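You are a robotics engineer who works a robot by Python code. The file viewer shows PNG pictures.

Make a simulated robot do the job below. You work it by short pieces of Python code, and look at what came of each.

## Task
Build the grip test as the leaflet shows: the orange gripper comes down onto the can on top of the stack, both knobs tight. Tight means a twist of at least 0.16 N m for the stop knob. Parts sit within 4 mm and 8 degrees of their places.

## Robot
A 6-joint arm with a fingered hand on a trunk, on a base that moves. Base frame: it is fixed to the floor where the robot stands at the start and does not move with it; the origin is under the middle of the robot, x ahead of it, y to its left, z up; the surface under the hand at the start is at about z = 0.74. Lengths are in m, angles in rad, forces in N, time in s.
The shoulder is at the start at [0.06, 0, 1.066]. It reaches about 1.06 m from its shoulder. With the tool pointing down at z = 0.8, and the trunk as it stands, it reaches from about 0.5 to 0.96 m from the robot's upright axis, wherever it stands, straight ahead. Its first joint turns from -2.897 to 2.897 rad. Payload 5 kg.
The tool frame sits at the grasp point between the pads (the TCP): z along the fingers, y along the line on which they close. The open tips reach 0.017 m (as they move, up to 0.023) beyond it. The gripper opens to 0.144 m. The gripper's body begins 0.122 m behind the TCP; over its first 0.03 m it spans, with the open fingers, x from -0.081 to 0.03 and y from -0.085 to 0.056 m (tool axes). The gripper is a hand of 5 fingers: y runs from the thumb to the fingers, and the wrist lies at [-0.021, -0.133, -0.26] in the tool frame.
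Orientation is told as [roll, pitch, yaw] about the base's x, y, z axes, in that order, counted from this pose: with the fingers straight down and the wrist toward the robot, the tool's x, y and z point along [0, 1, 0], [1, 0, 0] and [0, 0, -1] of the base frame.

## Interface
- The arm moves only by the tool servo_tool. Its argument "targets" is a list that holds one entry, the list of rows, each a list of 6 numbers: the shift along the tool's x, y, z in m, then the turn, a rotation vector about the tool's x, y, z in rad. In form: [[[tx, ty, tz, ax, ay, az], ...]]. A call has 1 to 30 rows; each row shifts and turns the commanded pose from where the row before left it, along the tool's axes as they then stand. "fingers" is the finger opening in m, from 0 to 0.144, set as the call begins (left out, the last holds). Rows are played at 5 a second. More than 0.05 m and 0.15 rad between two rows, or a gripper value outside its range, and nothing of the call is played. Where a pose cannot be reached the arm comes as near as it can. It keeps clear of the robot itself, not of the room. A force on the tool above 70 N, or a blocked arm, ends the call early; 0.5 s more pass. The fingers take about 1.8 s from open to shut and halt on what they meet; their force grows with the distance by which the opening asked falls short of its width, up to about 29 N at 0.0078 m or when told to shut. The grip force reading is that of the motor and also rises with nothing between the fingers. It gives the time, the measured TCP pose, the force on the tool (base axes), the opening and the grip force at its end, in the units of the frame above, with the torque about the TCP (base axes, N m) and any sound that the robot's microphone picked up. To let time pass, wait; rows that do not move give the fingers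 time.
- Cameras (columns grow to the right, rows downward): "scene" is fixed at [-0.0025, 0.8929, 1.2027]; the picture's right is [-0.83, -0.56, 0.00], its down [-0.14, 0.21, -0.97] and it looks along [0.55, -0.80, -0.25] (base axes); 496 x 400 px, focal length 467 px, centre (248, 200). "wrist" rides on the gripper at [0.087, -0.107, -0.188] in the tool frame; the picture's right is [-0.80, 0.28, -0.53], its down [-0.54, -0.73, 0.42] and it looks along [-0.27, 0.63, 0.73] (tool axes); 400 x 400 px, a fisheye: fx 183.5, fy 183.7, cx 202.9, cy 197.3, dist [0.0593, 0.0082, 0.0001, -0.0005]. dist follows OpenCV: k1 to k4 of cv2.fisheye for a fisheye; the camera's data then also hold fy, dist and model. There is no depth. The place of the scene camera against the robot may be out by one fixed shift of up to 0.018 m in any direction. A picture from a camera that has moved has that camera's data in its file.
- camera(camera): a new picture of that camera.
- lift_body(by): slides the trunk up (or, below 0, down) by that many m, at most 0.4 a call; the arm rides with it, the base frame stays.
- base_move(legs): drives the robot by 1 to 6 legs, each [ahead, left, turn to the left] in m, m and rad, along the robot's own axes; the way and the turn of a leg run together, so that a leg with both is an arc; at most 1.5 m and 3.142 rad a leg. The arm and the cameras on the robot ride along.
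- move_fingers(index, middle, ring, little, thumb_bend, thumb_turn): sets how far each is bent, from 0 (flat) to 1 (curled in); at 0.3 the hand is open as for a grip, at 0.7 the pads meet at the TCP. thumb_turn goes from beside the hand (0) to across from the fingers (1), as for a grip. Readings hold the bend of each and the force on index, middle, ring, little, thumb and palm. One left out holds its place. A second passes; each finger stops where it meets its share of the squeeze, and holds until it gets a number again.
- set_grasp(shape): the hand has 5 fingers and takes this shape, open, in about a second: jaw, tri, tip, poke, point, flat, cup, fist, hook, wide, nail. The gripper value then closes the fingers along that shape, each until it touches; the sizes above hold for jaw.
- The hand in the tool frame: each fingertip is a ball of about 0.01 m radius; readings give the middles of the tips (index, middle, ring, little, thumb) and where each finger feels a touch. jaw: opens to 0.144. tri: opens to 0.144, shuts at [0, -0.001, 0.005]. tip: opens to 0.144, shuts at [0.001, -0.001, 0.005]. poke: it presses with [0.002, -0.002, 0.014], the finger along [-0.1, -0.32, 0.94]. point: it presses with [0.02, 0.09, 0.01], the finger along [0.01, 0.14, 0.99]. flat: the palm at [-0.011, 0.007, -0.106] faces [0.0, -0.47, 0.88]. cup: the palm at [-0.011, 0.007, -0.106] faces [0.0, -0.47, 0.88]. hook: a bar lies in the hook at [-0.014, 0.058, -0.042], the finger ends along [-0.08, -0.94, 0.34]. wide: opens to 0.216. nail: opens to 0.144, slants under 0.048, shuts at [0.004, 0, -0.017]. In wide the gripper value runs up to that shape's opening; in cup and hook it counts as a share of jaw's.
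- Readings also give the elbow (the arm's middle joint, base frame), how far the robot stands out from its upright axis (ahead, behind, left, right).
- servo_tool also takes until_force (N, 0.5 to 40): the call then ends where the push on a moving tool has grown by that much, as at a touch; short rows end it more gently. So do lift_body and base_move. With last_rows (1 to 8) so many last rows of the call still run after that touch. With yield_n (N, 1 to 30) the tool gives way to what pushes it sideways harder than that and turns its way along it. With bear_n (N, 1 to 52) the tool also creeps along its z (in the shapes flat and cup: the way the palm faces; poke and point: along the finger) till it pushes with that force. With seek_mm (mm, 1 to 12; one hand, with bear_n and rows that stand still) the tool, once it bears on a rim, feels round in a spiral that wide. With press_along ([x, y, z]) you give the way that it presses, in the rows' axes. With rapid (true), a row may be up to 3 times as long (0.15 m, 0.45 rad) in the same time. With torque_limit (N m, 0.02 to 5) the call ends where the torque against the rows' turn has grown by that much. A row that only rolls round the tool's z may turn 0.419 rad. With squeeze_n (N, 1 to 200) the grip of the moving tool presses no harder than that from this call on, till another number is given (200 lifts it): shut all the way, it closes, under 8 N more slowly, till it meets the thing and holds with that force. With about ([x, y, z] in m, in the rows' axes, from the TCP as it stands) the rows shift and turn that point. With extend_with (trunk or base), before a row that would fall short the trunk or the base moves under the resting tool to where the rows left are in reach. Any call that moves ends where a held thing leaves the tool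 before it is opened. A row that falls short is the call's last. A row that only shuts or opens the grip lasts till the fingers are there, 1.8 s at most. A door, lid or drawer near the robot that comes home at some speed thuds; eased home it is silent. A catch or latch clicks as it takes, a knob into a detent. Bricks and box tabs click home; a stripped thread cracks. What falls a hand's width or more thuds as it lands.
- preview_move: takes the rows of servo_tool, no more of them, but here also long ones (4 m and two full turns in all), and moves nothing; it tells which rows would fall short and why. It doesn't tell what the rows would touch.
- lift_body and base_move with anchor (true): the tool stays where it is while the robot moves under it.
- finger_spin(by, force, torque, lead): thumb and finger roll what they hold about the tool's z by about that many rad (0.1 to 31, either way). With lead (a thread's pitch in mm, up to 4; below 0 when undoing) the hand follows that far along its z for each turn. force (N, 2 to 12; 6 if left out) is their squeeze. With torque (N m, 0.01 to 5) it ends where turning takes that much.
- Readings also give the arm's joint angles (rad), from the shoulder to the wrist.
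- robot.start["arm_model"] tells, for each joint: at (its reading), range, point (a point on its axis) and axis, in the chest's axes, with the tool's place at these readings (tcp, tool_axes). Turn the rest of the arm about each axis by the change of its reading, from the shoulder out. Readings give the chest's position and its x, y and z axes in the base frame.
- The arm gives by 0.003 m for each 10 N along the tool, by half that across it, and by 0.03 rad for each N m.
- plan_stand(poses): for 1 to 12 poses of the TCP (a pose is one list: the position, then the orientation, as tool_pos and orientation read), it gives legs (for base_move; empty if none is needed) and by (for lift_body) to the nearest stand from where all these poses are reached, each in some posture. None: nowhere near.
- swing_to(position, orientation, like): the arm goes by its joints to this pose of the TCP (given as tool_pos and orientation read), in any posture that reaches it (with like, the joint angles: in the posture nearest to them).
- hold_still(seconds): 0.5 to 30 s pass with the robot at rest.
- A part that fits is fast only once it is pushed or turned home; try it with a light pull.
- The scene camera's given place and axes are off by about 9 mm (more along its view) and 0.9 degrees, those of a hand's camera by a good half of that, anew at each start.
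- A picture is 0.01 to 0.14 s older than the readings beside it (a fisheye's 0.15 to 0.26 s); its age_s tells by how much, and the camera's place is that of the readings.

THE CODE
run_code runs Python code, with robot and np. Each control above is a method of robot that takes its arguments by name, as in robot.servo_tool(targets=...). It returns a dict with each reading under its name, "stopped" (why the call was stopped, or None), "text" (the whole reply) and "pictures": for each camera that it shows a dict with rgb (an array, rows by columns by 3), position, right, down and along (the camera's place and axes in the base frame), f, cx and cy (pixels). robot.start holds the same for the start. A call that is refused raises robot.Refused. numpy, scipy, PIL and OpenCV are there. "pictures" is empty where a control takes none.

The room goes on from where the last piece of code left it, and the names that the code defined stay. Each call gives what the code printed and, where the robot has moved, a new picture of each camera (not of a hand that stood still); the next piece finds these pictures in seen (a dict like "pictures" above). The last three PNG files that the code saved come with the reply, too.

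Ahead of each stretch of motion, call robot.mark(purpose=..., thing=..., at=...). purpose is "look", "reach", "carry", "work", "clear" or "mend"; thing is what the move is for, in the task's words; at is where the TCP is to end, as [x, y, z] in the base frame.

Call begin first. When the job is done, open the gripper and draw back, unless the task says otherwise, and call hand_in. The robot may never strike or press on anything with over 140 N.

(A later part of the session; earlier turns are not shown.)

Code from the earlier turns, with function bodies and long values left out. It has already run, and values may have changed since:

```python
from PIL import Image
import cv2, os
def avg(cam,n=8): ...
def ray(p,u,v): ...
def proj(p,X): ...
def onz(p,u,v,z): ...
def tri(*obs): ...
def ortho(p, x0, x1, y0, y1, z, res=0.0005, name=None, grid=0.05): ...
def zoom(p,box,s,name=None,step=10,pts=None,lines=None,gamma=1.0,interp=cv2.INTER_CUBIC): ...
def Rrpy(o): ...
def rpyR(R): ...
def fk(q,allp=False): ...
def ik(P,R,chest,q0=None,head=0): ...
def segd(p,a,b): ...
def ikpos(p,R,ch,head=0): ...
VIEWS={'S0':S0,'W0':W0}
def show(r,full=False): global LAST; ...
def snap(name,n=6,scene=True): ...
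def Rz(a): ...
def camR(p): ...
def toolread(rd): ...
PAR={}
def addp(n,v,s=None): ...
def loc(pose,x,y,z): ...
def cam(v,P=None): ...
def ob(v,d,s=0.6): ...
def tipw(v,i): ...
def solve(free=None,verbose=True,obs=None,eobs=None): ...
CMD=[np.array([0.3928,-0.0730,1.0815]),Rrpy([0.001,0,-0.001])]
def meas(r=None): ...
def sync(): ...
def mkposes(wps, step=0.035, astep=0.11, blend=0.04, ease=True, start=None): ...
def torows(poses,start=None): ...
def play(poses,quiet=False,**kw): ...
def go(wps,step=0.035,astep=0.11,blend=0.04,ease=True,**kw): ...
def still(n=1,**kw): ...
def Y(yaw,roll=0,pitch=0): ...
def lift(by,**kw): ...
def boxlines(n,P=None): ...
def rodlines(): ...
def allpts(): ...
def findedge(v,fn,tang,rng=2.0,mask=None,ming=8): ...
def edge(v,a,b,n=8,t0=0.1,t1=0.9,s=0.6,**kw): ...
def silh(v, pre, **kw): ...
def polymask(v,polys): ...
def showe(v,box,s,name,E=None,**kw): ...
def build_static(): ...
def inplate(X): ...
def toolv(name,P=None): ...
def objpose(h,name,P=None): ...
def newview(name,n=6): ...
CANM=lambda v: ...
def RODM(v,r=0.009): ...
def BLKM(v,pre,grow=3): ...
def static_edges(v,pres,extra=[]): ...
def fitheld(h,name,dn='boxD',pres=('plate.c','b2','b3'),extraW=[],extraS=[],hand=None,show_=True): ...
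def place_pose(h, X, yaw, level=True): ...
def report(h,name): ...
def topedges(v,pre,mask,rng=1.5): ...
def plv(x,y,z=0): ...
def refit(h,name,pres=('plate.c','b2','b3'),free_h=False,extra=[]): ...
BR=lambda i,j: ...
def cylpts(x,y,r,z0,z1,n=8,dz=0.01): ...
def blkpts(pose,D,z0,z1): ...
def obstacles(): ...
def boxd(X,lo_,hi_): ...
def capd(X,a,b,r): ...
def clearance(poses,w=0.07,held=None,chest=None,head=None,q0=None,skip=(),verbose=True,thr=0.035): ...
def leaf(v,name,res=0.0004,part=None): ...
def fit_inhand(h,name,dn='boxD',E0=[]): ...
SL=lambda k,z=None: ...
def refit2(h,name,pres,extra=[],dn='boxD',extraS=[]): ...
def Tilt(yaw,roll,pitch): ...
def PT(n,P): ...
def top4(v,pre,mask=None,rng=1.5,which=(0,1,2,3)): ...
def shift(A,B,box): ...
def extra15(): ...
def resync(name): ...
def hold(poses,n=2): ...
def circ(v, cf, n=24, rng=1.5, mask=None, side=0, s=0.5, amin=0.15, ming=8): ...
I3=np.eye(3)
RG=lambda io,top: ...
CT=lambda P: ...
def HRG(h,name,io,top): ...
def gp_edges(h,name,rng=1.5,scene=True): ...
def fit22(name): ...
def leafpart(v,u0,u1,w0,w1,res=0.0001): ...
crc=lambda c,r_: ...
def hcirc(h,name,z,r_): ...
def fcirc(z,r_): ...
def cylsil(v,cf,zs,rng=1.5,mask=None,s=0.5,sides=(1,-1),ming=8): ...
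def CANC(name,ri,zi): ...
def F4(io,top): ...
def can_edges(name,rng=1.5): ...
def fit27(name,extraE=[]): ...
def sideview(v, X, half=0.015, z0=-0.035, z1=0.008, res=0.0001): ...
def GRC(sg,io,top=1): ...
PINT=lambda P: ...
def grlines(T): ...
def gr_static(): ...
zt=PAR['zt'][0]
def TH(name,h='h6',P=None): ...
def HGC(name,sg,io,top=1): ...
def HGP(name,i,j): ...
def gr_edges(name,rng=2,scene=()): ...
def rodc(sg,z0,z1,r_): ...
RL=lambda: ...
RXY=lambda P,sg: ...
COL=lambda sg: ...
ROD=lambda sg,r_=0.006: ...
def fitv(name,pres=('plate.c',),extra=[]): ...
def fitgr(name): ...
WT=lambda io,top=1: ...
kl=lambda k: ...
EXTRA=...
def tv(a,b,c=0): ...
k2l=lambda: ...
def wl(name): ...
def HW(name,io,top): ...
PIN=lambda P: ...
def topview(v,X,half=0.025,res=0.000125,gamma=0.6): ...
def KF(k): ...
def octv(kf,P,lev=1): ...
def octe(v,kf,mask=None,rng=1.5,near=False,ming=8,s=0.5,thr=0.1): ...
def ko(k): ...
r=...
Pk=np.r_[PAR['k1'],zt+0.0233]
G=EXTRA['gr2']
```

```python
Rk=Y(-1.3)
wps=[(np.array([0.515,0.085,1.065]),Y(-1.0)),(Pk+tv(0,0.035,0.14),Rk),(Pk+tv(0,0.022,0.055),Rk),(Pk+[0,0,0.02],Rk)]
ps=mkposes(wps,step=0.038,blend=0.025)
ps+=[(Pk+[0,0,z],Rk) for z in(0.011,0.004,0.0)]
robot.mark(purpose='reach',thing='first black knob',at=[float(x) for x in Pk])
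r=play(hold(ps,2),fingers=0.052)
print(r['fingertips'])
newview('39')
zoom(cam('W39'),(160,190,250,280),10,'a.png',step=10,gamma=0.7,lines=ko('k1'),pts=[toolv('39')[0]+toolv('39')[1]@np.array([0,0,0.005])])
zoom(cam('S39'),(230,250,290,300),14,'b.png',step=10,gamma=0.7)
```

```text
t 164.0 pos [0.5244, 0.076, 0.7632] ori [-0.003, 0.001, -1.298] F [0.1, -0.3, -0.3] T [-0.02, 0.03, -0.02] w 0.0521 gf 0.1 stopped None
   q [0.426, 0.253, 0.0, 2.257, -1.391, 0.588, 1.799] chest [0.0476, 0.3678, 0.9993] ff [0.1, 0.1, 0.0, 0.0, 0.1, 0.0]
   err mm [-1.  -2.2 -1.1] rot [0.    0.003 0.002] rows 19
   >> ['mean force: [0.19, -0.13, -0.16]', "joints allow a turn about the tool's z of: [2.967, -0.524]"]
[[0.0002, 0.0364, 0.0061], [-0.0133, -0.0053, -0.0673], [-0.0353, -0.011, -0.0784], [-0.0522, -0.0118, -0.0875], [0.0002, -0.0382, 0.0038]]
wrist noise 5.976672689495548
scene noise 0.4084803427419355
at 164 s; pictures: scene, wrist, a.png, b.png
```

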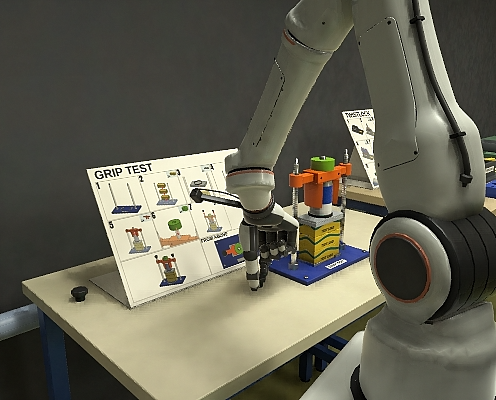

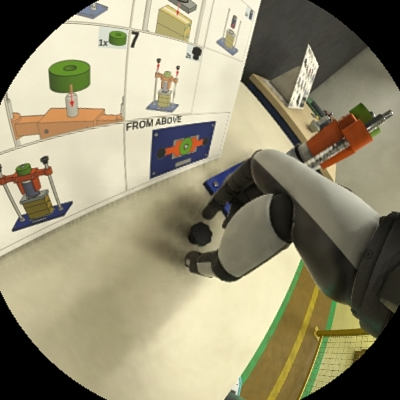

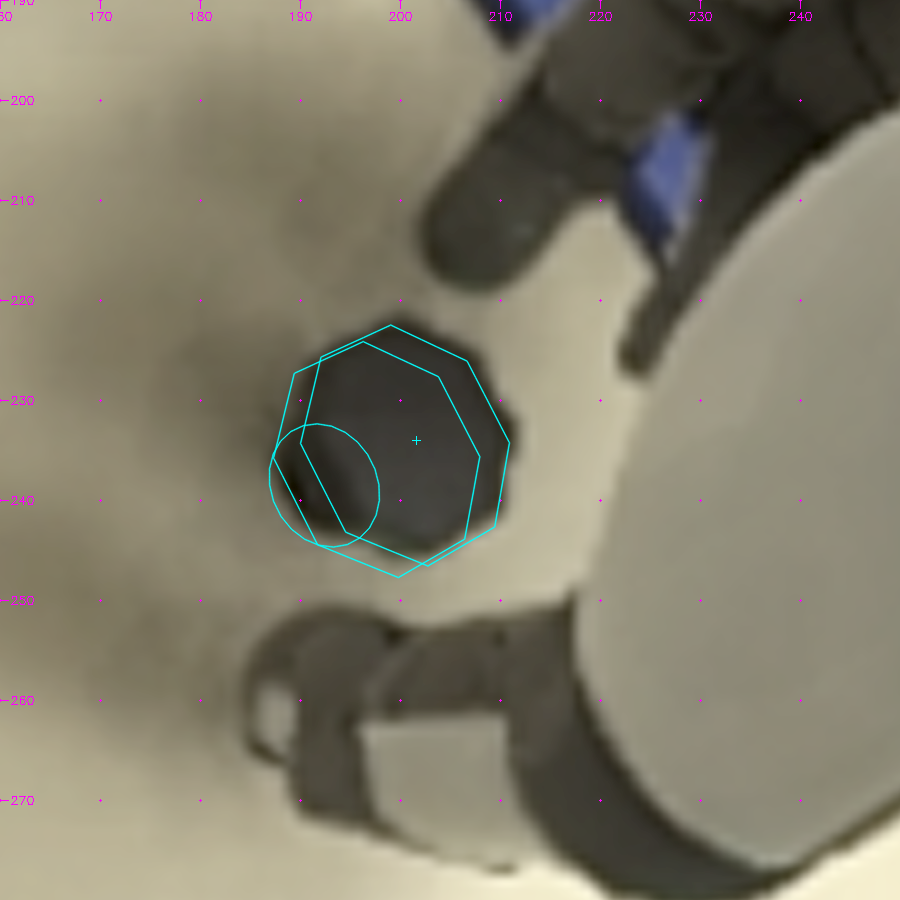

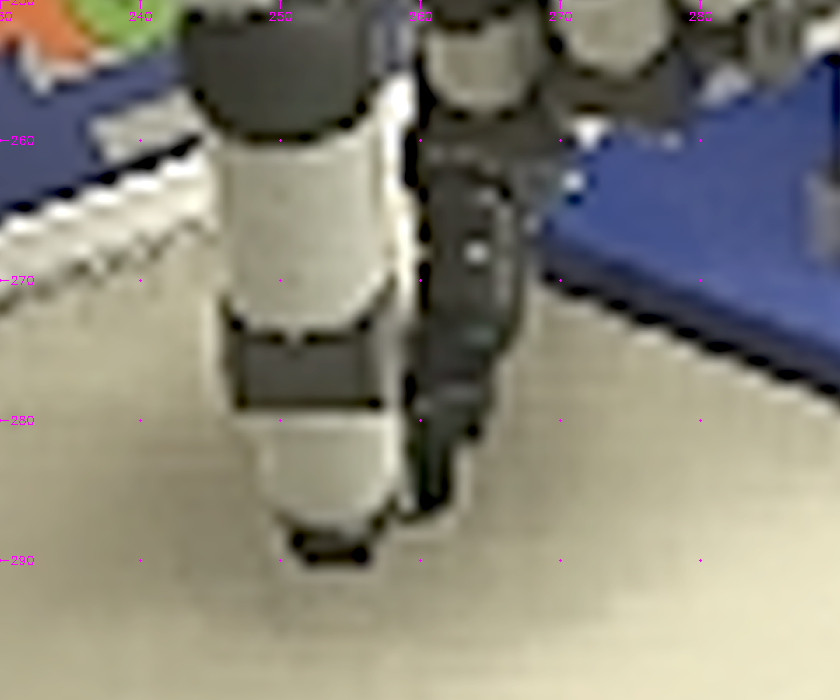

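```python
addp('k1b',PAR['k1'],0.004); addp('k1ba',PAR['k1a'],0.03)
for it in range(2):
    E=octe('W39',KF('k1b'),near=False,rng=2,ming=5)
    solve(['k1b','k1ba'],obs=[],eobs=E,verbose=it==1)
Pt,Rt=toolv('39'); print('knob head mid in tool',((np.r_[PAR['k1b'],zt+0.0185]-Pt)@Rt*1000).round(1), Pt.round(4))
showe('W39',np.array((180,215,220,255)),15,'c.png',E,lines=ko('k1b'),gamma=0.7)
# rectified leaflet
a,b,c_,d=[PAR[k] for k in('lBL','lBR','lTR','lTL')]
u,v=np.meshgrid(np.linspace(0.05,1.0,1100),np.linspace(0.68,0,640))
X=(a*(1-u[...,None])+b*u[...,None])*(1-v[...,None])+(d*(1-u[...,None])+c_*u[...,None])*v[...,None]
uv=proj(cam('W39'),X).astype(np.float32)
Image.fromarray(cv2.remap(VIEWS['W39']['rgb'],uv[...,0],uv[...,1],cv2.INTER_CUBIC)).save('a.png')
zoom(cam('W39'),(320,85,400,165),10,'b.png',step=10)
```

```text
rms 0.25577582469888654 18
k1b [0.5253 0.0758] +- [0.0003 0.0003]
k1ba [0.0056] +- [0.0279]
knob head mid in tool [ 1.9 -0.7  5.1] [0.5237 0.0746 0.7646]
at 164 s; pictures: c.png, a.png, b.png
```

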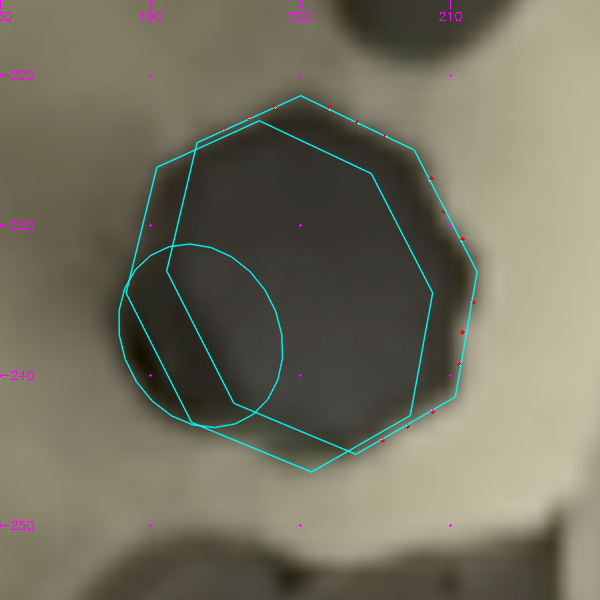

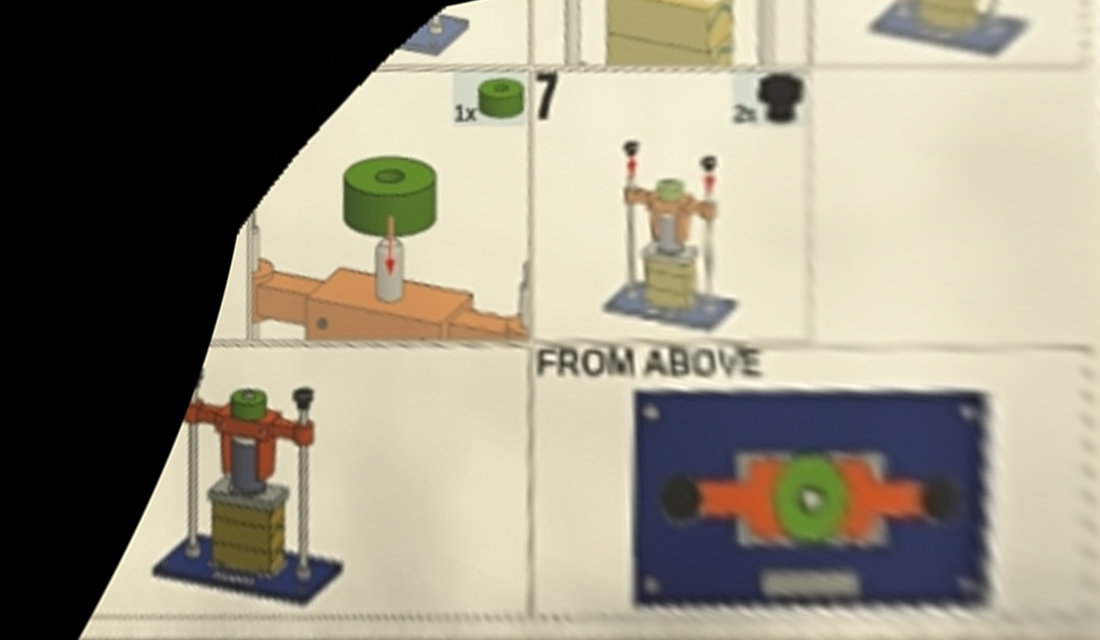

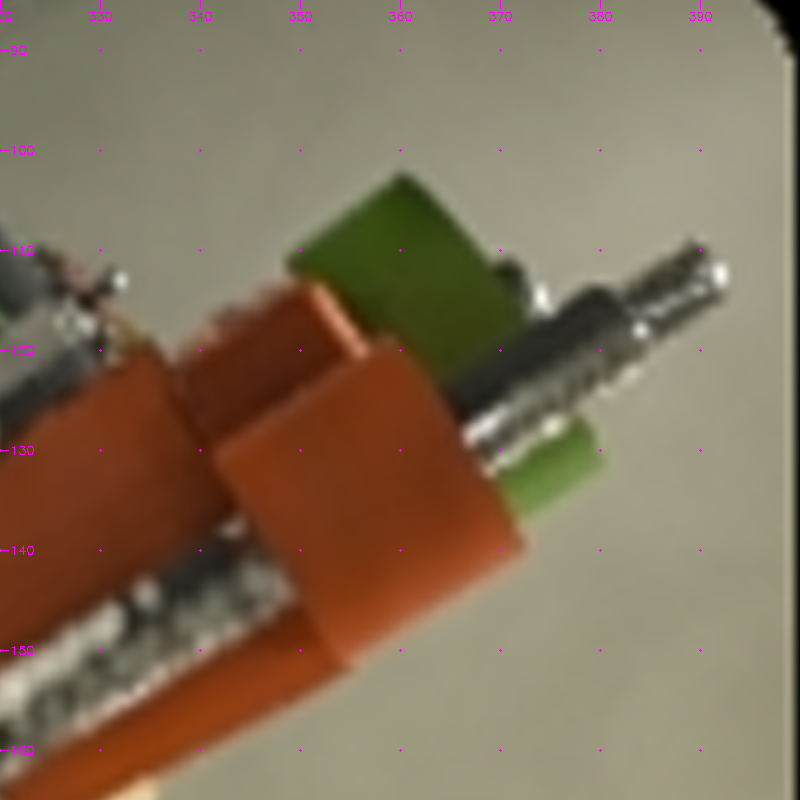

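```python
CMD[0]=CMD[0]+CMD[1]@np.array([0.0018,0,0])*1.0
r=robot.servo_tool(targets=[[[0.0018,0,0,0,0,0]]+[[0]*6]*5],fingers=0.0,squeeze_n=12); show(r); print(r['text'])
newview('40')
zoom(cam('W40'),(160,190,250,280),10,'a.png',step=10,gamma=0.7,lines=ko('k1b'),pts=[toolv('40')[0]+toolv('40')[1]@np.array([0,0,0.005])])
```

```text
t 165.7 pos [0.5268, 0.0763, 0.7648] ori [-0.003, 0.001, -1.298] F [-0.5, 0.5, -0.2] T [0.0, -0.02, 0.02] w 0.0271 gf 12.0 stopped None
   q [0.421, 0.255, 0.0, 2.255, -1.388, 0.593, 1.798] chest [0.0476, 0.3678, 0.9993] ff [10.5, 0.0, 0.0, 0.0, 10.5, 0.1]
t: 165.7
tool_pos: [0.5268, 0.0763, 0.7648]
orientation: [-0.003, 0.001, -1.298]
ft_force: [-0.5, 0.5, -0.2]
mean force: [0.11, -0.28, 0.17]
ft_torque: [0.0, -0.02, 0.02]
width: 0.0271
gripper_force: 12.0
shape: tip
bend: [0.63, 0.95, 0.97, 0.98, 0.62, 1.0]
finger forces: [10.5, 0.0, 0.0, 0.0, 10.5, 0.1]
fingertips: [[0.0011, 0.0213, 0.0057], [-0.0121, -0.005, -0.0719], [-0.0353, -0.0101, -0.083], [-0.0516, -0.0107, -0.0919], [0.0002, -0.0244, 0.0028]]
touch: [[-0.0008, 0.014, 0.0052], -, -, -, [-0.0011, -0.0167, 0.005]]
joint angles: [0.421, 0.255, 0.0, 2.255, -1.388, 0.593, 1.798]
elbow: [0.2244, 0.3154, 1.3324]
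joints allow a turn about the tool's z of: [2.967, -0.524]
trunk travel left (down, up): [-0.409, 0.181]
robot x, y, heading: [0.0417, 0.3718, -0.007]
stands out: [0.551, 0.319, 0.319, 0.352]
chest position: [0.0476, 0.3678, 0.9993]
chest axes: [[1.0, -0.0075, -0.0007], [0.0075, 1.0, 0.0002], [0.0007, -0.0002, 1.0]]
wrist noise 2.258106693889939
scene noise 0.40824260752688174
at 166 s; pictures: scene, wrist, a.png
```

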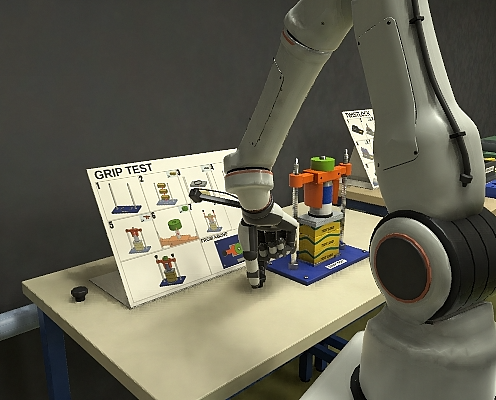

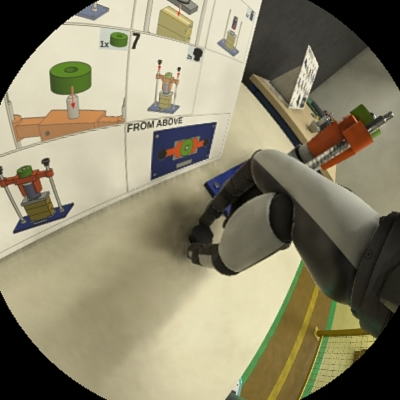

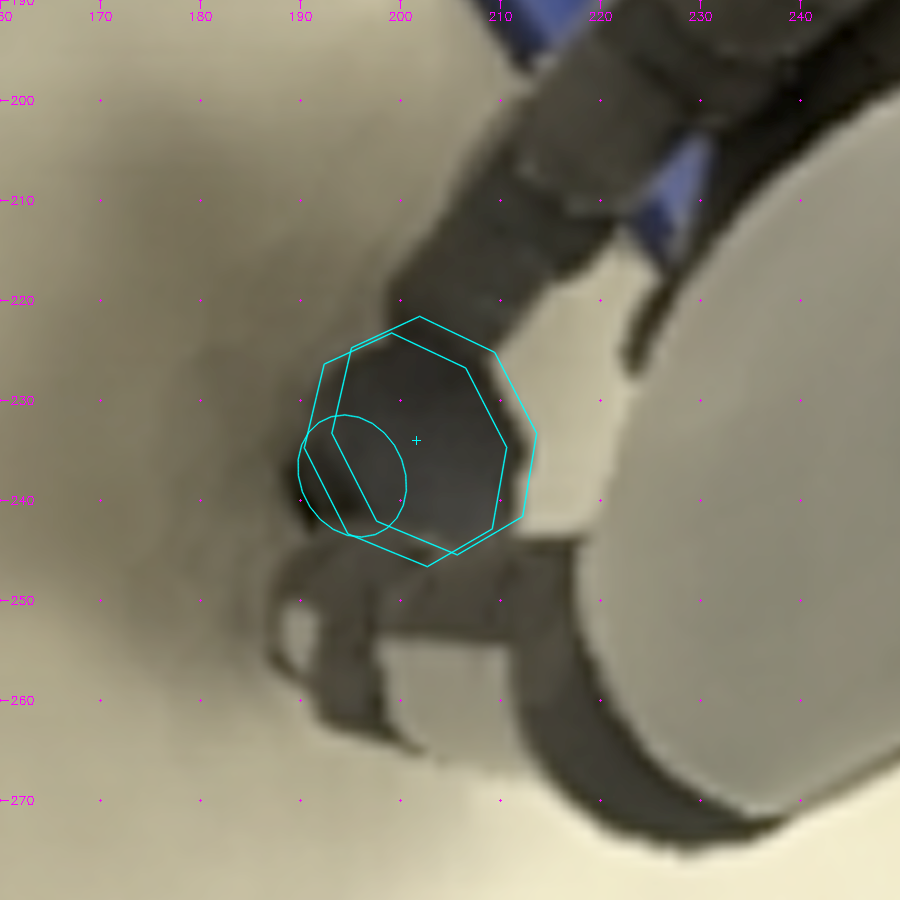

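```python
resync('40')
rL=np.array(PAR['rods'][:2]); rR=np.array(PAR['rods'][2:])
RL=Y(-0.55); off=RL@np.array([-0.0005,-0.0013,0])
PL=np.r_[rL,1.053]-off
P0=CMD[0].copy()
wps=[(P0+[0,0,0.015],Rk),(Pk+tv(0,0.022,0.055),Rk),(Pk+tv(0,0.035,0.14),Rk),(np.array([0.518,0.085,1.05]),Y(-1.0)),(PL+plv(0,0.035,0.024),Y(-0.68)),(PL+[0,0,0.012],RL),(PL,RL)]
ps=mkposes(wps,step=0.036,blend=0.02)
heldk=[([-0.017,-0.018,0],[0.017,0.017,0.01]),([-0.01,-0.01,0],[0.01,0.01,0.024])]
print(len(ps)); b,qs=clearance(ps,0.03,held=heldk,skip=('k1',),thr=0.04)
if min(v[0] for v in b.values())>0.011:
    robot.mark(purpose='carry',thing='first knob onto the left rod',at=[float(rL[0]),float(rL[1]),1.036])
    r=play(hold(ps,3))
    newview('41')
    zoom(cam('W41'),(140,195,230,285),10,'a.png',step=10,gamma=0.7)
    zoom(cam('S41'),(270,125,330,185),14,'b.png',step=10,gamma=0.6)
```

```text
15
clear: [((0.014, 14), ('rodL', 'held')), ((0.022, 14), ('rodL', 'tips')), ((0.025, 0), ('gr2', 'palm')), ((0.029, 0), ('rodL', 'palm'))]
q min [ 0.35 -0.22  0.    1.8  -1.32  0.61 -0.76  0.  ] max [0.908 0.208 0.    2.257 0.067 0.941 1.713 0.   ] max dq [0.1  0.07 0.   0.06 0.17 0.07 0.27 0.  ]
t 169.4 pos [0.4973, -0.0261, 1.0534] ori [0.001, 0.001, -0.55] F [-0.7, 0.9, 0.3] T [0.01, 0.0, 0.03] w 0.026 gf 12.4 stopped None
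   q [0.901, -0.045, 0.0, 1.813, 0.065, 0.913, -0.749] chest [0.0472, 0.3676, 0.9993] ff [10.7, 0.0, 0.0, 0.1, 10.8, 0.0]
   err mm [1.5 1.5 0.4] rot [ 0.001  0.    -0.   ] rows 18
   >> ['mean force: [0.13, -0.03, -0.31]', 'touch: [[0.0, 0.0141, 0.0061], -, -, -, [0.0001, -0.0159, 0.0046]]', "joints allow a turn about the tool's z of: [2.443, -1.745]"]
wrist noise 4.073664217024717
scene noise 0.4086475134408602
at 169 s; pictures: scene, wrist, a.png, b.png
```

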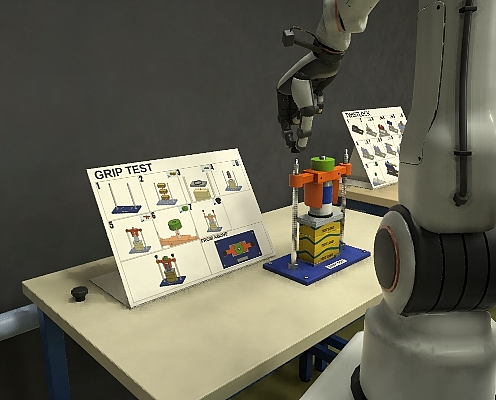

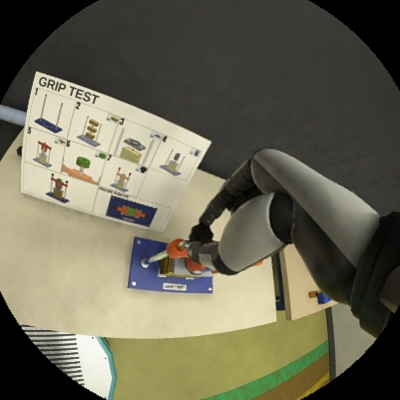

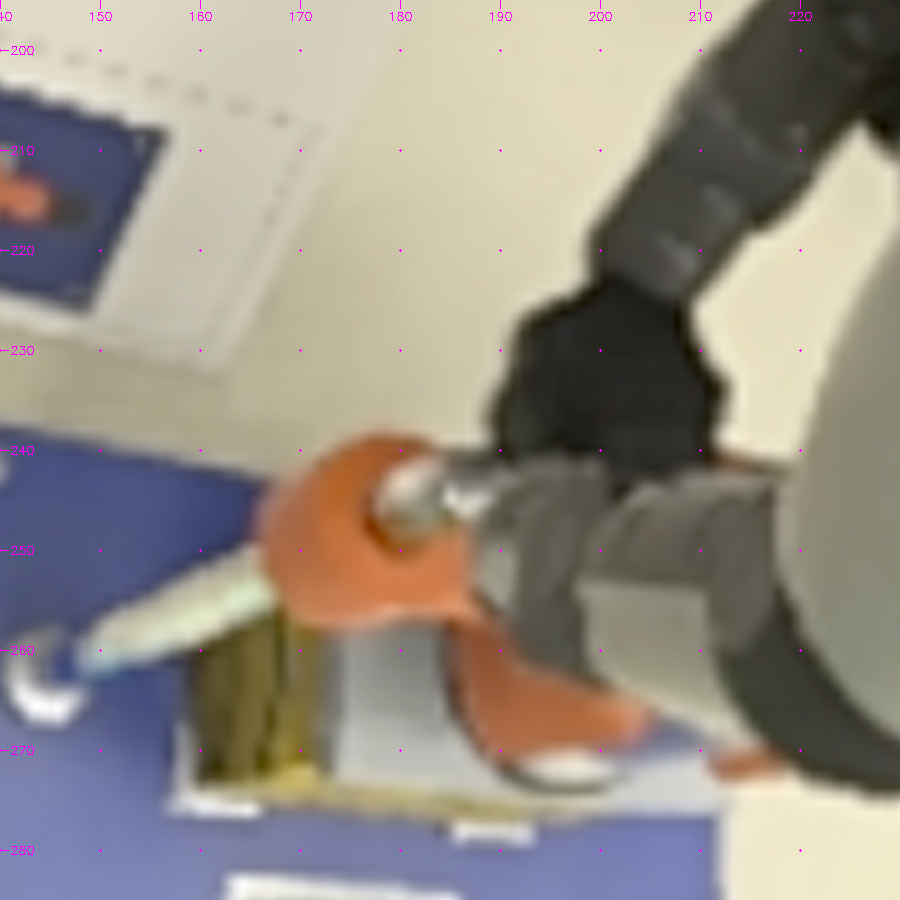

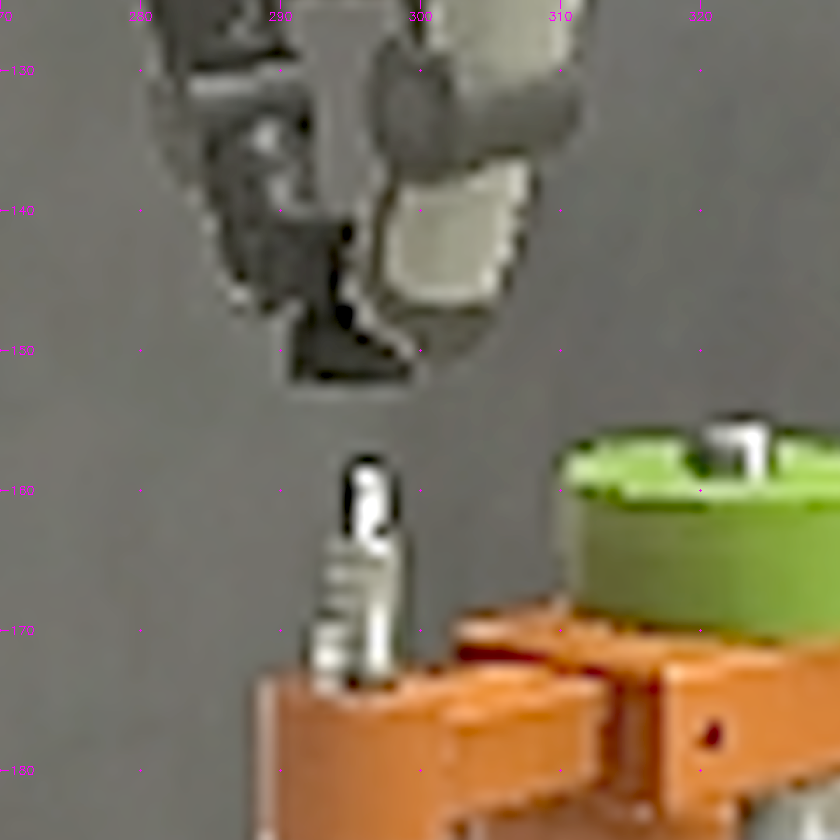

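```python
addp('h8',[0.0002,-0.001,0.0238,0,0,0],[0.0015,0.001,0.001,0.04,0.06,0.0001]); addp('ka8',[0.47],0.1); addp('hub',[0.009],0.001)
def KH(h,a,name):
    def kf(P):
        o,R=objpose(h,name,P); return o,R@Rz(P[a][0])
    return kf
def HUB(kf): return lambda P:(*kf(P),P['hub'][0])
def kdraw(kf):
    o,R=kf(PAR); a=np.linspace(0,2*np.pi,25)
    return [octv(kf,PAR,1),octv(kf,PAR,2),o+PAR['hub'][0]*np.c_[np.cos(a),np.sin(a),0*a]@R.T]
def RODC(i,r_,z): return lambda P:(np.r_[P['rods'][2*i:2*i+2],z],I3,r_)
def rdraw(i): return [crc(np.r_[PAR['rods'][2*i:2*i+2],z],r_) for z,r_ in((1.015,0.004),(1.002,0.006),(0.978,0.006))]
FM=[[(186,241),(202,241),(203,243),(222,240),(222,280),(186,280)],[(197,215),(212,215),(212,226),(207,227),(199,224)]]
def knobedges(name,kf,W=True,S=True,FM=FM):
    E=[]
    m=polymask('W'+name,FM)
    if W:
        E+=octe('W'+name,kf,mask=m,near=False,rng=1.5)
        E+=circ('W'+name,HUB(kf),n=24,mask=m,side=-1,amin=0.3)
    if S:
        E+=cylsil('S'+name,HUB(kf),[0.002,0.004,0.006],sides=(-1,),ming=4,s=0.3)+cylsil('S'+name,HUB(kf),[0.001,0.002],sides=(1,),ming=4,s=0.4)
        E+=circ('S'+name,HUB(kf),n=24,side=-1,amin=0.7,ming=4)
    return E
kf=KH('h8','ka8','41')
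for it in range(3):
    E=knobedges('41',kf)
    blk=[(160,236),(230,236),(230,280),(156,280),(156,255)]
    E+=static_edges('W41',('plate.c',),[blk])
    E+=cylsil('W41',RODC(0,0.006,0.741),np.linspace(0.06,0.17,7))
    E+=circ('W41',COL(1),n=16)
    solve(['h8','ka8','vW41','hub'],obs=[],eobs=E,verbose=it==2)
showe('W41',np.array((125,205,225,300)),9,'a.png',E,lines=kdraw(kf)+rdraw(0),gamma=0.7)
showe('S41',np.array((280,135,315,180)),20,'b.png',E,lines=kdraw(kf)+rdraw(0),gamma=0.6)
o,R=report('h8','41'); print('knob - rod',((o[:2]-rL)*1000).round(1),o)
```

```text
rms 0.7082609491128798 91
h8 [ 0.0012 -0.0002  0.024  -0.0161  0.0677 -0.    ] +- [0.0005 0.0006 0.0007 0.0372 0.0402 0.0001]
ka8 [0.5009] +- [0.0817]
vW41 [-0.0007  0.0003 -0.0007  0.0003  0.0047 -0.0002] +- [0.0007 0.0006 0.0006 0.0011 0.0017 0.0014]
hub [0.0084] +- [0.0003]
held at [  2.6  96.4 288. ] rpy rel plate [ 0.068 -0.013 -0.333]
knob - rod [3.5 1.7] [ 0.49788717 -0.025645    1.0289854 ]
at 169 s; pictures: a.png, b.png
```

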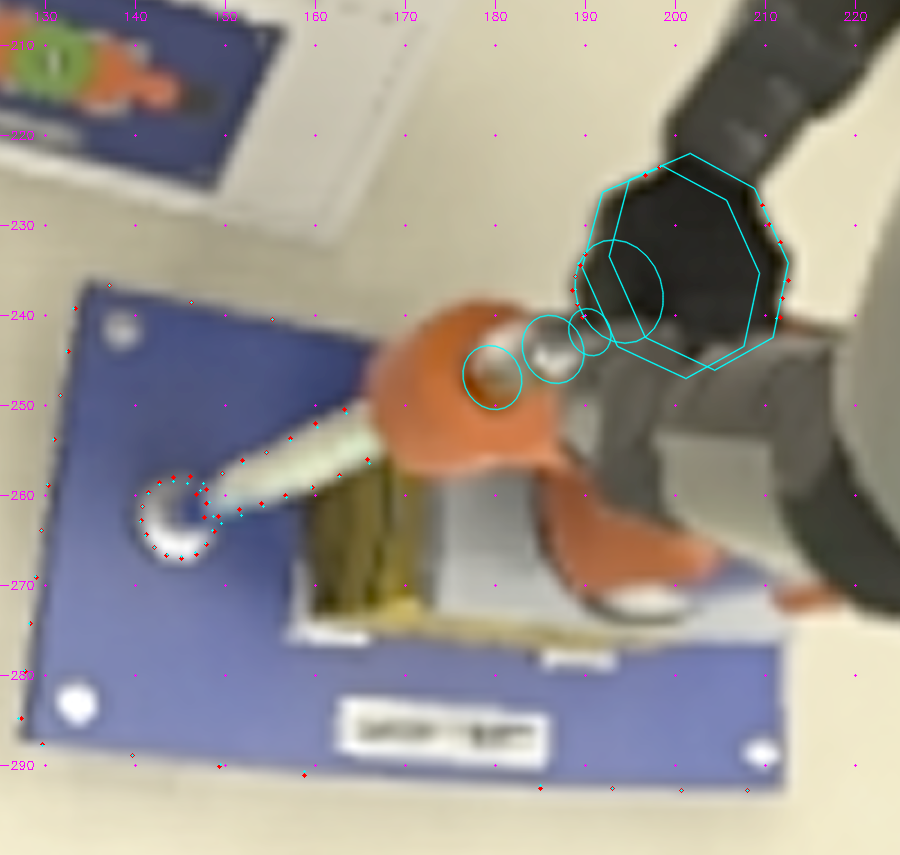

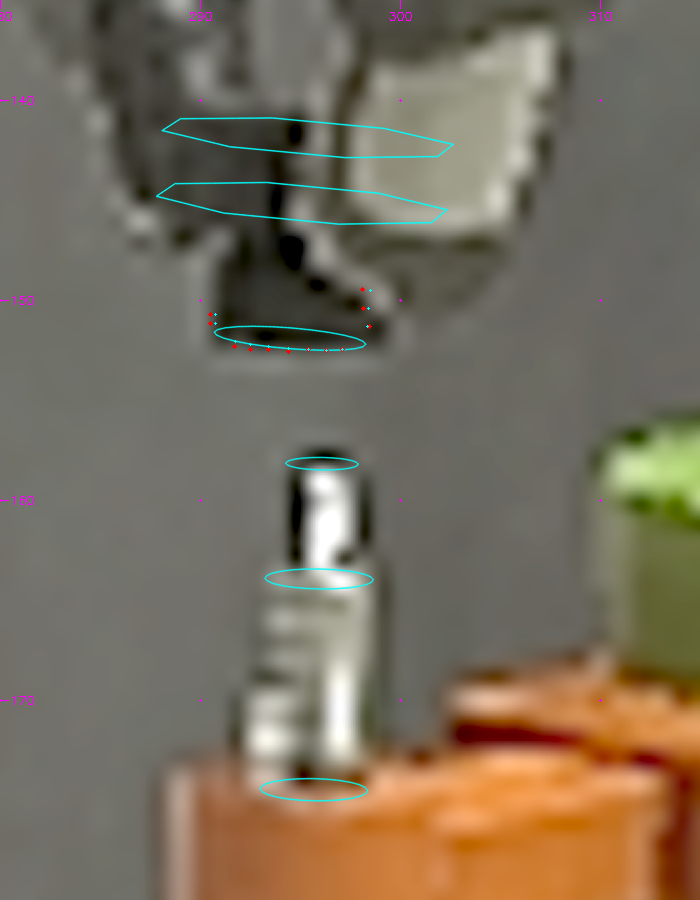

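```python
g=VIEWS['S41']['rgb'].astype(float).mean(2)
np.set_printoptions(linewidth=200)
print(np.arange(287,303)); print(g[146:166,287:303].round().astype(int))
addp('hub',[0.0095],0.0007); addp('h8',[0.0002,-0.001,0.0238,0,0,0],[0.0015,0.001,0.001,0.03,0.03,0.0001])
for it in range(3):
    E=knobedges('41',kf,S=False)
    E+=cylsil('S41',HUB(kf),[0.0015,0.003,0.005],sides=(-1,),ming=4,s=0.3)
    E+=cylsil('S41',HUB(kf),[0.001],sides=(1,),ming=4,s=0.3,rng=1.0)
    E+=circ('S41',HUB(kf),n=24,side=-1,amin=0.7,ming=4)
    E+=static_edges('W41',('plate.c',),[blk])
    E+=cylsil('W41',RODC(0,0.006,0.741),np.linspace(0.06,0.17,7))
    solve(['h8','ka8','vW41','hub'],obs=[],eobs=E,verbose=it==2)
showe('W41',np.array((165,215,225,265)),15,'a.png',E,lines=kdraw(kf)+rdraw(0),gamma=0.7)
showe('S41',np.array((280,135,315,180)),20,'b.png',E,lines=kdraw(kf)+rdraw(0),gamma=0.6)
o,R=report('h8','41'); print('knob - rod',((o[:2]-rL)*1000).round(1),o)
```

```text
[287 288 289 290 291 292 293 294 295 296 297 298 299 300 301 302]
[[121  59  28  23  19  20  19   8 100  52  35  27  77 110 125 129]
 [ 44  55   9  37  72  10  15   0   0 103  35  35  30  27  32  49]
 [ 71  59  63  86  33   3   9   3   0  96  69  34  36  41  42  37]
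 [ 68  68  69  80  21   9  16  15  10   2  48  82  61  27  42  42]
 [ 66  67  68  76  20  13  19  19  17  16  11  15  99  31  41  40]
 [ 65  66  66  78  12   9  16  17  22  18  23  24  23  61  48  50]
 [ 65  65  67  72  22  28   3   6   8   9  15  20  24  66  57  58]
 [ 65  65  65  66  72  76  78  79  67  66  75  73  62  57  55  55]
 [ 66  65  62  63  65  64  67  66  66  64  63  58  57  55  56  57]
 [ 65  64  64  64  65  66  66  65  63  63  61  56  56  55  55  57]
 [ 66  64  64  64  65  66  69  66  66  62  60  57  55  54  55  57]
 [ 66  64  65  65  66  66  66  68  67  66  64  59  57  56  55  56]
 [ 66  65  66  66  65  65  66  72  30  11  18  58  57  55  56  57]
 [ 67  66  66  66  66  66  67  60  24 255 142  40  54  57  56  56]
 [ 66  66  66  65  65  65  67  61   0 156 193  26  53  57  57  56]
 [ 68  67  65  67  65  65  66  62   5 255 238  22  52  55  55  55]
 [ 67  66  65  65  65  63  64  57  21 255 200  23  53  55  55  54]
 [ 67  66  66  65  65  63  59  67  21 255  39  64  44  54  53  53]
 [ 65  65  65  65  64  61  66 104  94 151 255 132  37  54  52  52]
 [ 65  65  65  65  64  60  56  72  65  84  98 134  34  52  53  53]]
rms 0.7251716528565085 74
h8 [ 0.0009 -0.0004  0.0239 -0.0179  0.0344 -0.    ] +- [0.0004 0.0006 0.0007 0.0297 0.03   0.0001]
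ka8 [0.5031] +- [0.0816]
vW41 [-0.0007  0.0004 -0.0006  0.0005  0.0047 -0.0001] +- [0.0007 0.0006 0.0006 0.0012 0.0018 0.0014]
hub [0.0086] +- [0.0003]
held at [  2.3  96.3 288.2] rpy rel plate [ 0.035 -0.014 -0.333]
knob - rod [3.1 1.6] [ 0.49751683 -0.02572716  1.02914424]
at 169 s; pictures: a.png, b.png
```

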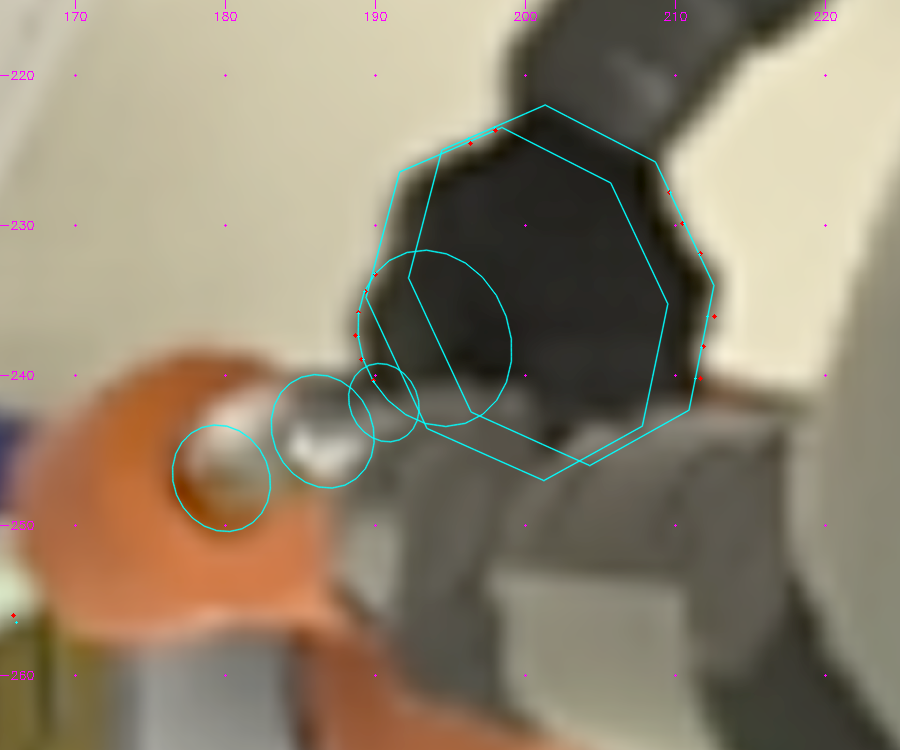

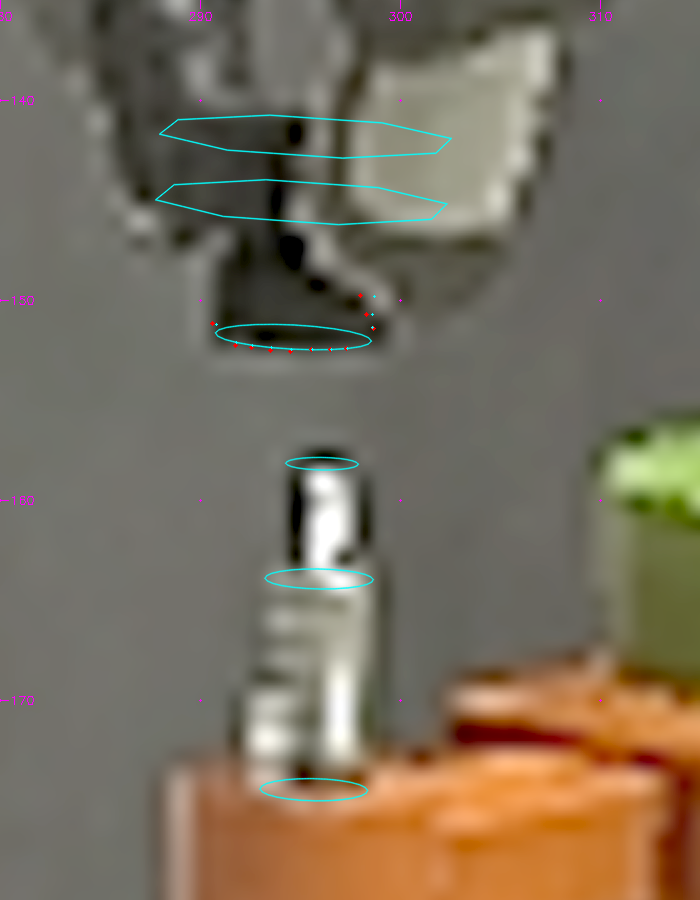

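```python
resync('41')
d=np.r_[rL-o[:2],0]
P0=CMD[0].copy(); Pst=P0.copy()
ps=[(P0+d*min(1,(i+1)/2)+[0,0,-z],CMD[1].copy()) for i,z in enumerate(np.r_[0.003,0.006,0.009,np.arange(0.011,0.027,0.002)])]
r=play(ps,until_force=3)
newview('42')
kf=KH('h8','ka8','42')
zoom(cam('W42'),(165,215,225,265),15,'a.png',lines=kdraw(kf)+rdraw(0),gamma=0.7)
zoom(cam('S42'),(280,135,315,180),20,'b.png',lines=kdraw(kf)+rdraw(0),gamma=0.6)
o,R=report('h8','42'); print('knob - rod',((o[:2]-rL)*1000).round(1),o)
```

```text
t 171.6 pos [0.4938, -0.0274, 1.0397] ori [0.001, 0.001, -0.55] F [0.0, -1.1, 0.8] T [-0.02, 0.01, -0.01] w 0.0259 gf 11.8 stopped stopped in row 8: the force on the tool changed by as much as was asked; the commanded pose now lies on the row's line, as far along as the tool got
   q [0.909, -0.047, 0.0, 1.848, 0.093, 0.876, -0.764] chest [0.0472, 0.3676, 0.9993] ff [11.3, 0.0, 0.0, 0.1, 11.1, 0.0]
   err mm [-0.5  0.9 11.7] rot [ 0.001  0.    -0.   ] rows 11
   >> ['touch: [[-0.0001, 0.0144, 0.0053], -, -, -, [-0.0005, -0.0161, 0.0048]]', "joints allow a turn about the tool's z of: [2.618, -1.745]", "stopped in row 8: the force on the tool changed by as much as was asked; the commanded pose now lies on the row's line, as far along as the tool got"]
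wrist noise 4.814983484752667
scene noise 0.40672379032258066
held at [ -1.4  94.5 273.8] rpy rel plate [ 0.036 -0.02  -0.334]
knob - rod [-0.8  0.7] [ 0.49356244 -0.02666241  1.01472812]
at 172 s; pictures: scene, wrist, a.png, b.png
```

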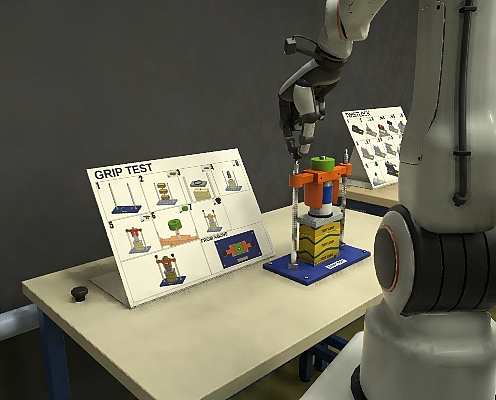

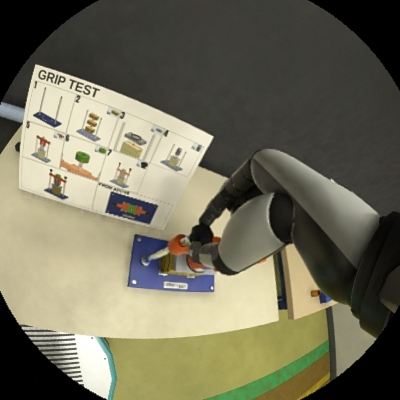

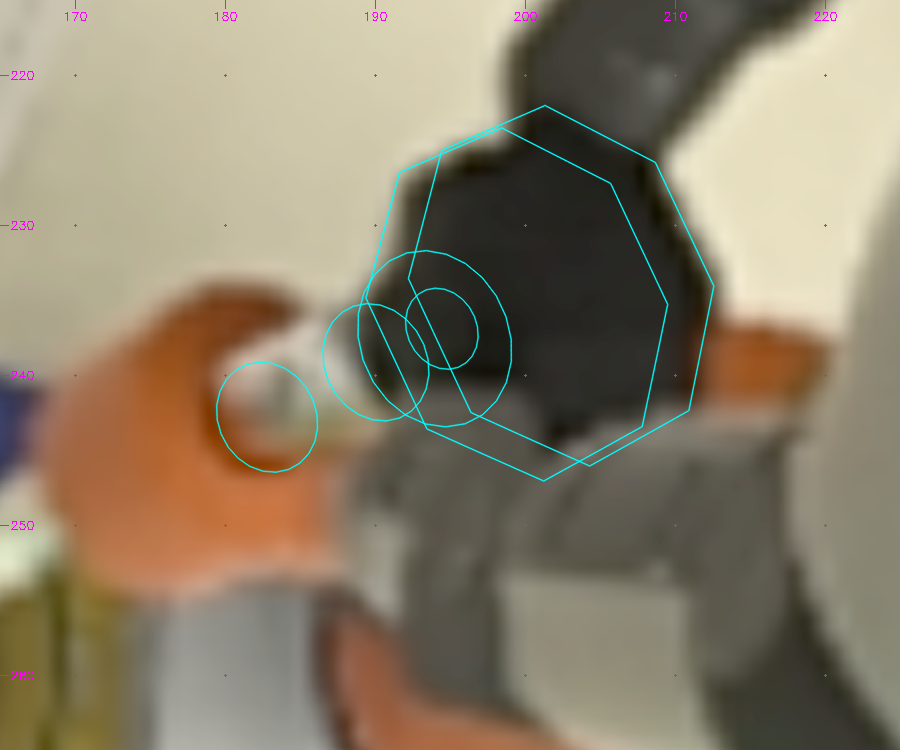

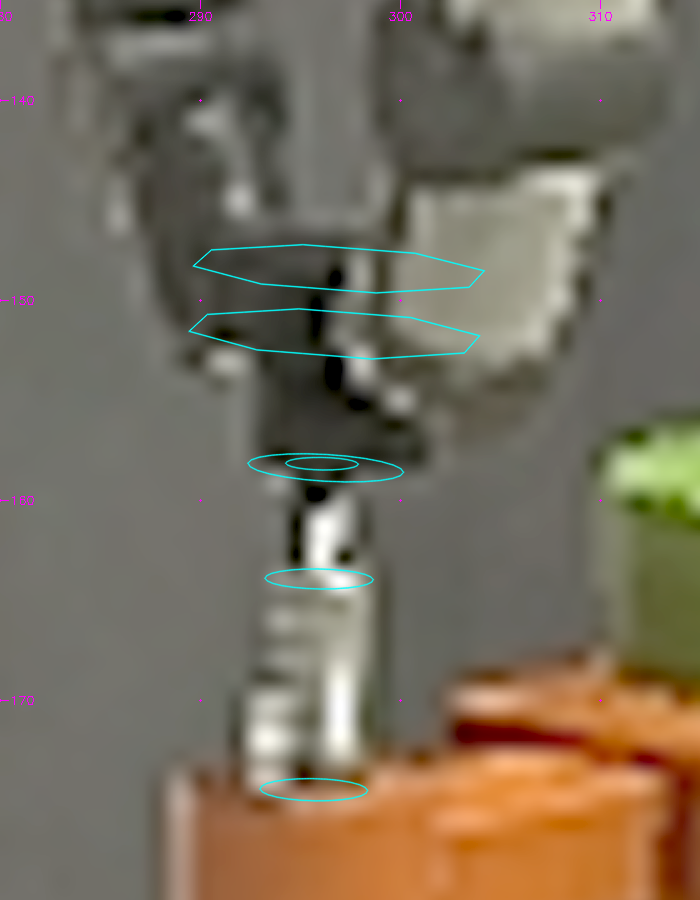

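```python
print(LAST['text'])
addp('h8b',PAR['h8'],[0.0008,0.0008,0.0006,0.03,0.05,0.0001])
kf=KH('h8b','ka8','42')
FM2=[[(186,239),(202,240),(203,243),(212,241),(212,235),(222,235),(222,280),(186,280)],[(197,215),(212,215),(212,226),(207,227),(199,224)]]
for it in range(3):
    E=knobedges('42',kf,S=False,FM=FM2)
    E+=circ('S42',HUB(kf),n=24,side=-1,amin=0.7,ming=4)
    E+=cylsil('S42',HUB(kf),[0.0015,0.003,0.005],sides=(-1,),ming=4,s=0.5)
    E+=static_edges('W42',('plate.c',),[blk])
    E+=cylsil('W42',RODC(0,0.006,0.741),np.linspace(0.06,0.17,7))
    E+=cylsil('W42',RODC(0,0.006,0.741),np.linspace(0.243,0.258,4),sides=(1,-1),mask=polymask('W42',FM2))
    solve(['h8b','vW42'],obs=[],eobs=E,verbose=it==2)
showe('W42',np.array((135,215,225,275)),11,'a.png',E,lines=kdraw(kf)+rdraw(0),gamma=0.7)
o,R=report('h8b','42'); print('knob - rod',((o[:2]-rL)*1000).round(1),o)
a=zoom(cam('W41'),(178,215,218,255),12,None,gamma=0.45); b=zoom(cam('W42'),(178,215,218,255),12,None,gamma=0.45)
Image.fromarray(np.hstack([a,b])).save('b.png')
g=VIEWS['S42']['rgb'].astype(float).mean(2)
print(np.arange(287,303)); print(g[152:166,287:303].round().astype(int))
```

```text
t: 171.6
tool_pos: [0.4938, -0.0274, 1.0397]
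orientation: [0.001, 0.001, -0.55]
ft_force: [0.0, -1.1, 0.8]
ft_torque: [-0.02, 0.01, -0.01]
width: 0.0259
gripper_force: 11.8
shape: tip
bend: [0.63, 1.0, 1.0, 1.0, 0.62, 1.0]
finger forces: [11.3, 0.0, 0.0, 0.1, 11.1, 0.0]
fingertips: [[0.001, 0.022, 0.0063], [-0.0124, -0.0023, -0.0836], [-0.036, -0.0059, -0.0922], [-0.0526, -0.0066, -0.0994], [0.0001, -0.0246, 0.0037]]
touch: [[-0.0001, 0.0144, 0.0053], -, -, -, [-0.0005, -0.0161, 0.0048]]
joint angles: [0.909, -0.047, 0.0, 1.848, 0.093, 0.876, -0.764]
elbow: [0.1203, 0.3493, 1.3564]
joints allow a turn about the tool's z of: [2.618, -1.745]
trunk travel left (down, up): [-0.409, 0.181]
robot x, y, heading: [0.0417, 0.3718, -0.007]
stands out: [0.511, 0.319, 0.319, 0.484]
chest position: [0.0472, 0.3676, 0.9993]
chest axes: [[1.0, -0.0075, -0.0003], [0.0075, 1.0, 0.0004], [0.0003, -0.0004, 1.0]]
stopped in row 8: the force on the tool changed by as much as was asked; the commanded pose now lies on the row's line, as far along as the tool got
rms 0.8012553385751109 68
h8b [ 0.0005 -0.0006  0.024  -0.0197  0.0453 -0.    ] +- [0.0004 0.0006 0.0005 0.0273 0.0328 0.0001]
vW42 [-0.0007 -0.0006 -0.0003 -0.0009  0.001  -0.0002] +- [0.0005 0.0006 0.0006 0.0012 0.0013 0.0014]
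held at [ -2.5  93.3 273.5] rpy rel plate [ 0.046 -0.021 -0.335]
knob - rod [-2.2 -0.2] [ 0.49224071 -0.02757755  1.01445412]
[287 288 289 290 291 292 293 294 295 296 297 298 299 300 301 302]
[[ 66  71  50  33   9  16  20  17  14   6  73  62  30  41  80 106]
 [ 64  70  39  26 125 109  20  18  20  13   0 163  33  36  27  43]
 [ 64  66  67  59  51  75  36  14  13   5   0  82  55  38  37  39]
 [ 64  65  63  66  65  74  38  18  13  11   6   0  34 122  45  40]
 [ 65  64  65  64  67  76  34  18  20  17  16  18  10  14  41  66]
 [ 65  64  65  65  65  75  28  19  22  21  22  19  16  25  23  56]
 [ 66  65  65  65  65  73  37   8  16  18  16  13  12  19  20  64]
 [ 67  65  65  65  67  67  72 106  16  20  10  61  58  57  64  59]
 [ 67  66  65  65  65  65  67  60  22   1 105  48  57  58  58  56]
 [ 67  67  67  65  65  64  66  66  10 214 167  39  53  55  55  54]
 [ 66  67  66  65  65  63  64  62  18 237 129  36  52  55  54  53]
 [ 65  67  67  65  65  63  59  63  17 244  23  64  46  53  52  53]
 [ 65  64  66  65  65  61  63  96  86 131 255 122  40  52  53  53]
 [ 65  65  65  65  64  61  58  69  64  83  94 125  37  51  52  52]]
at 172 s; pictures: a.png, b.png
```

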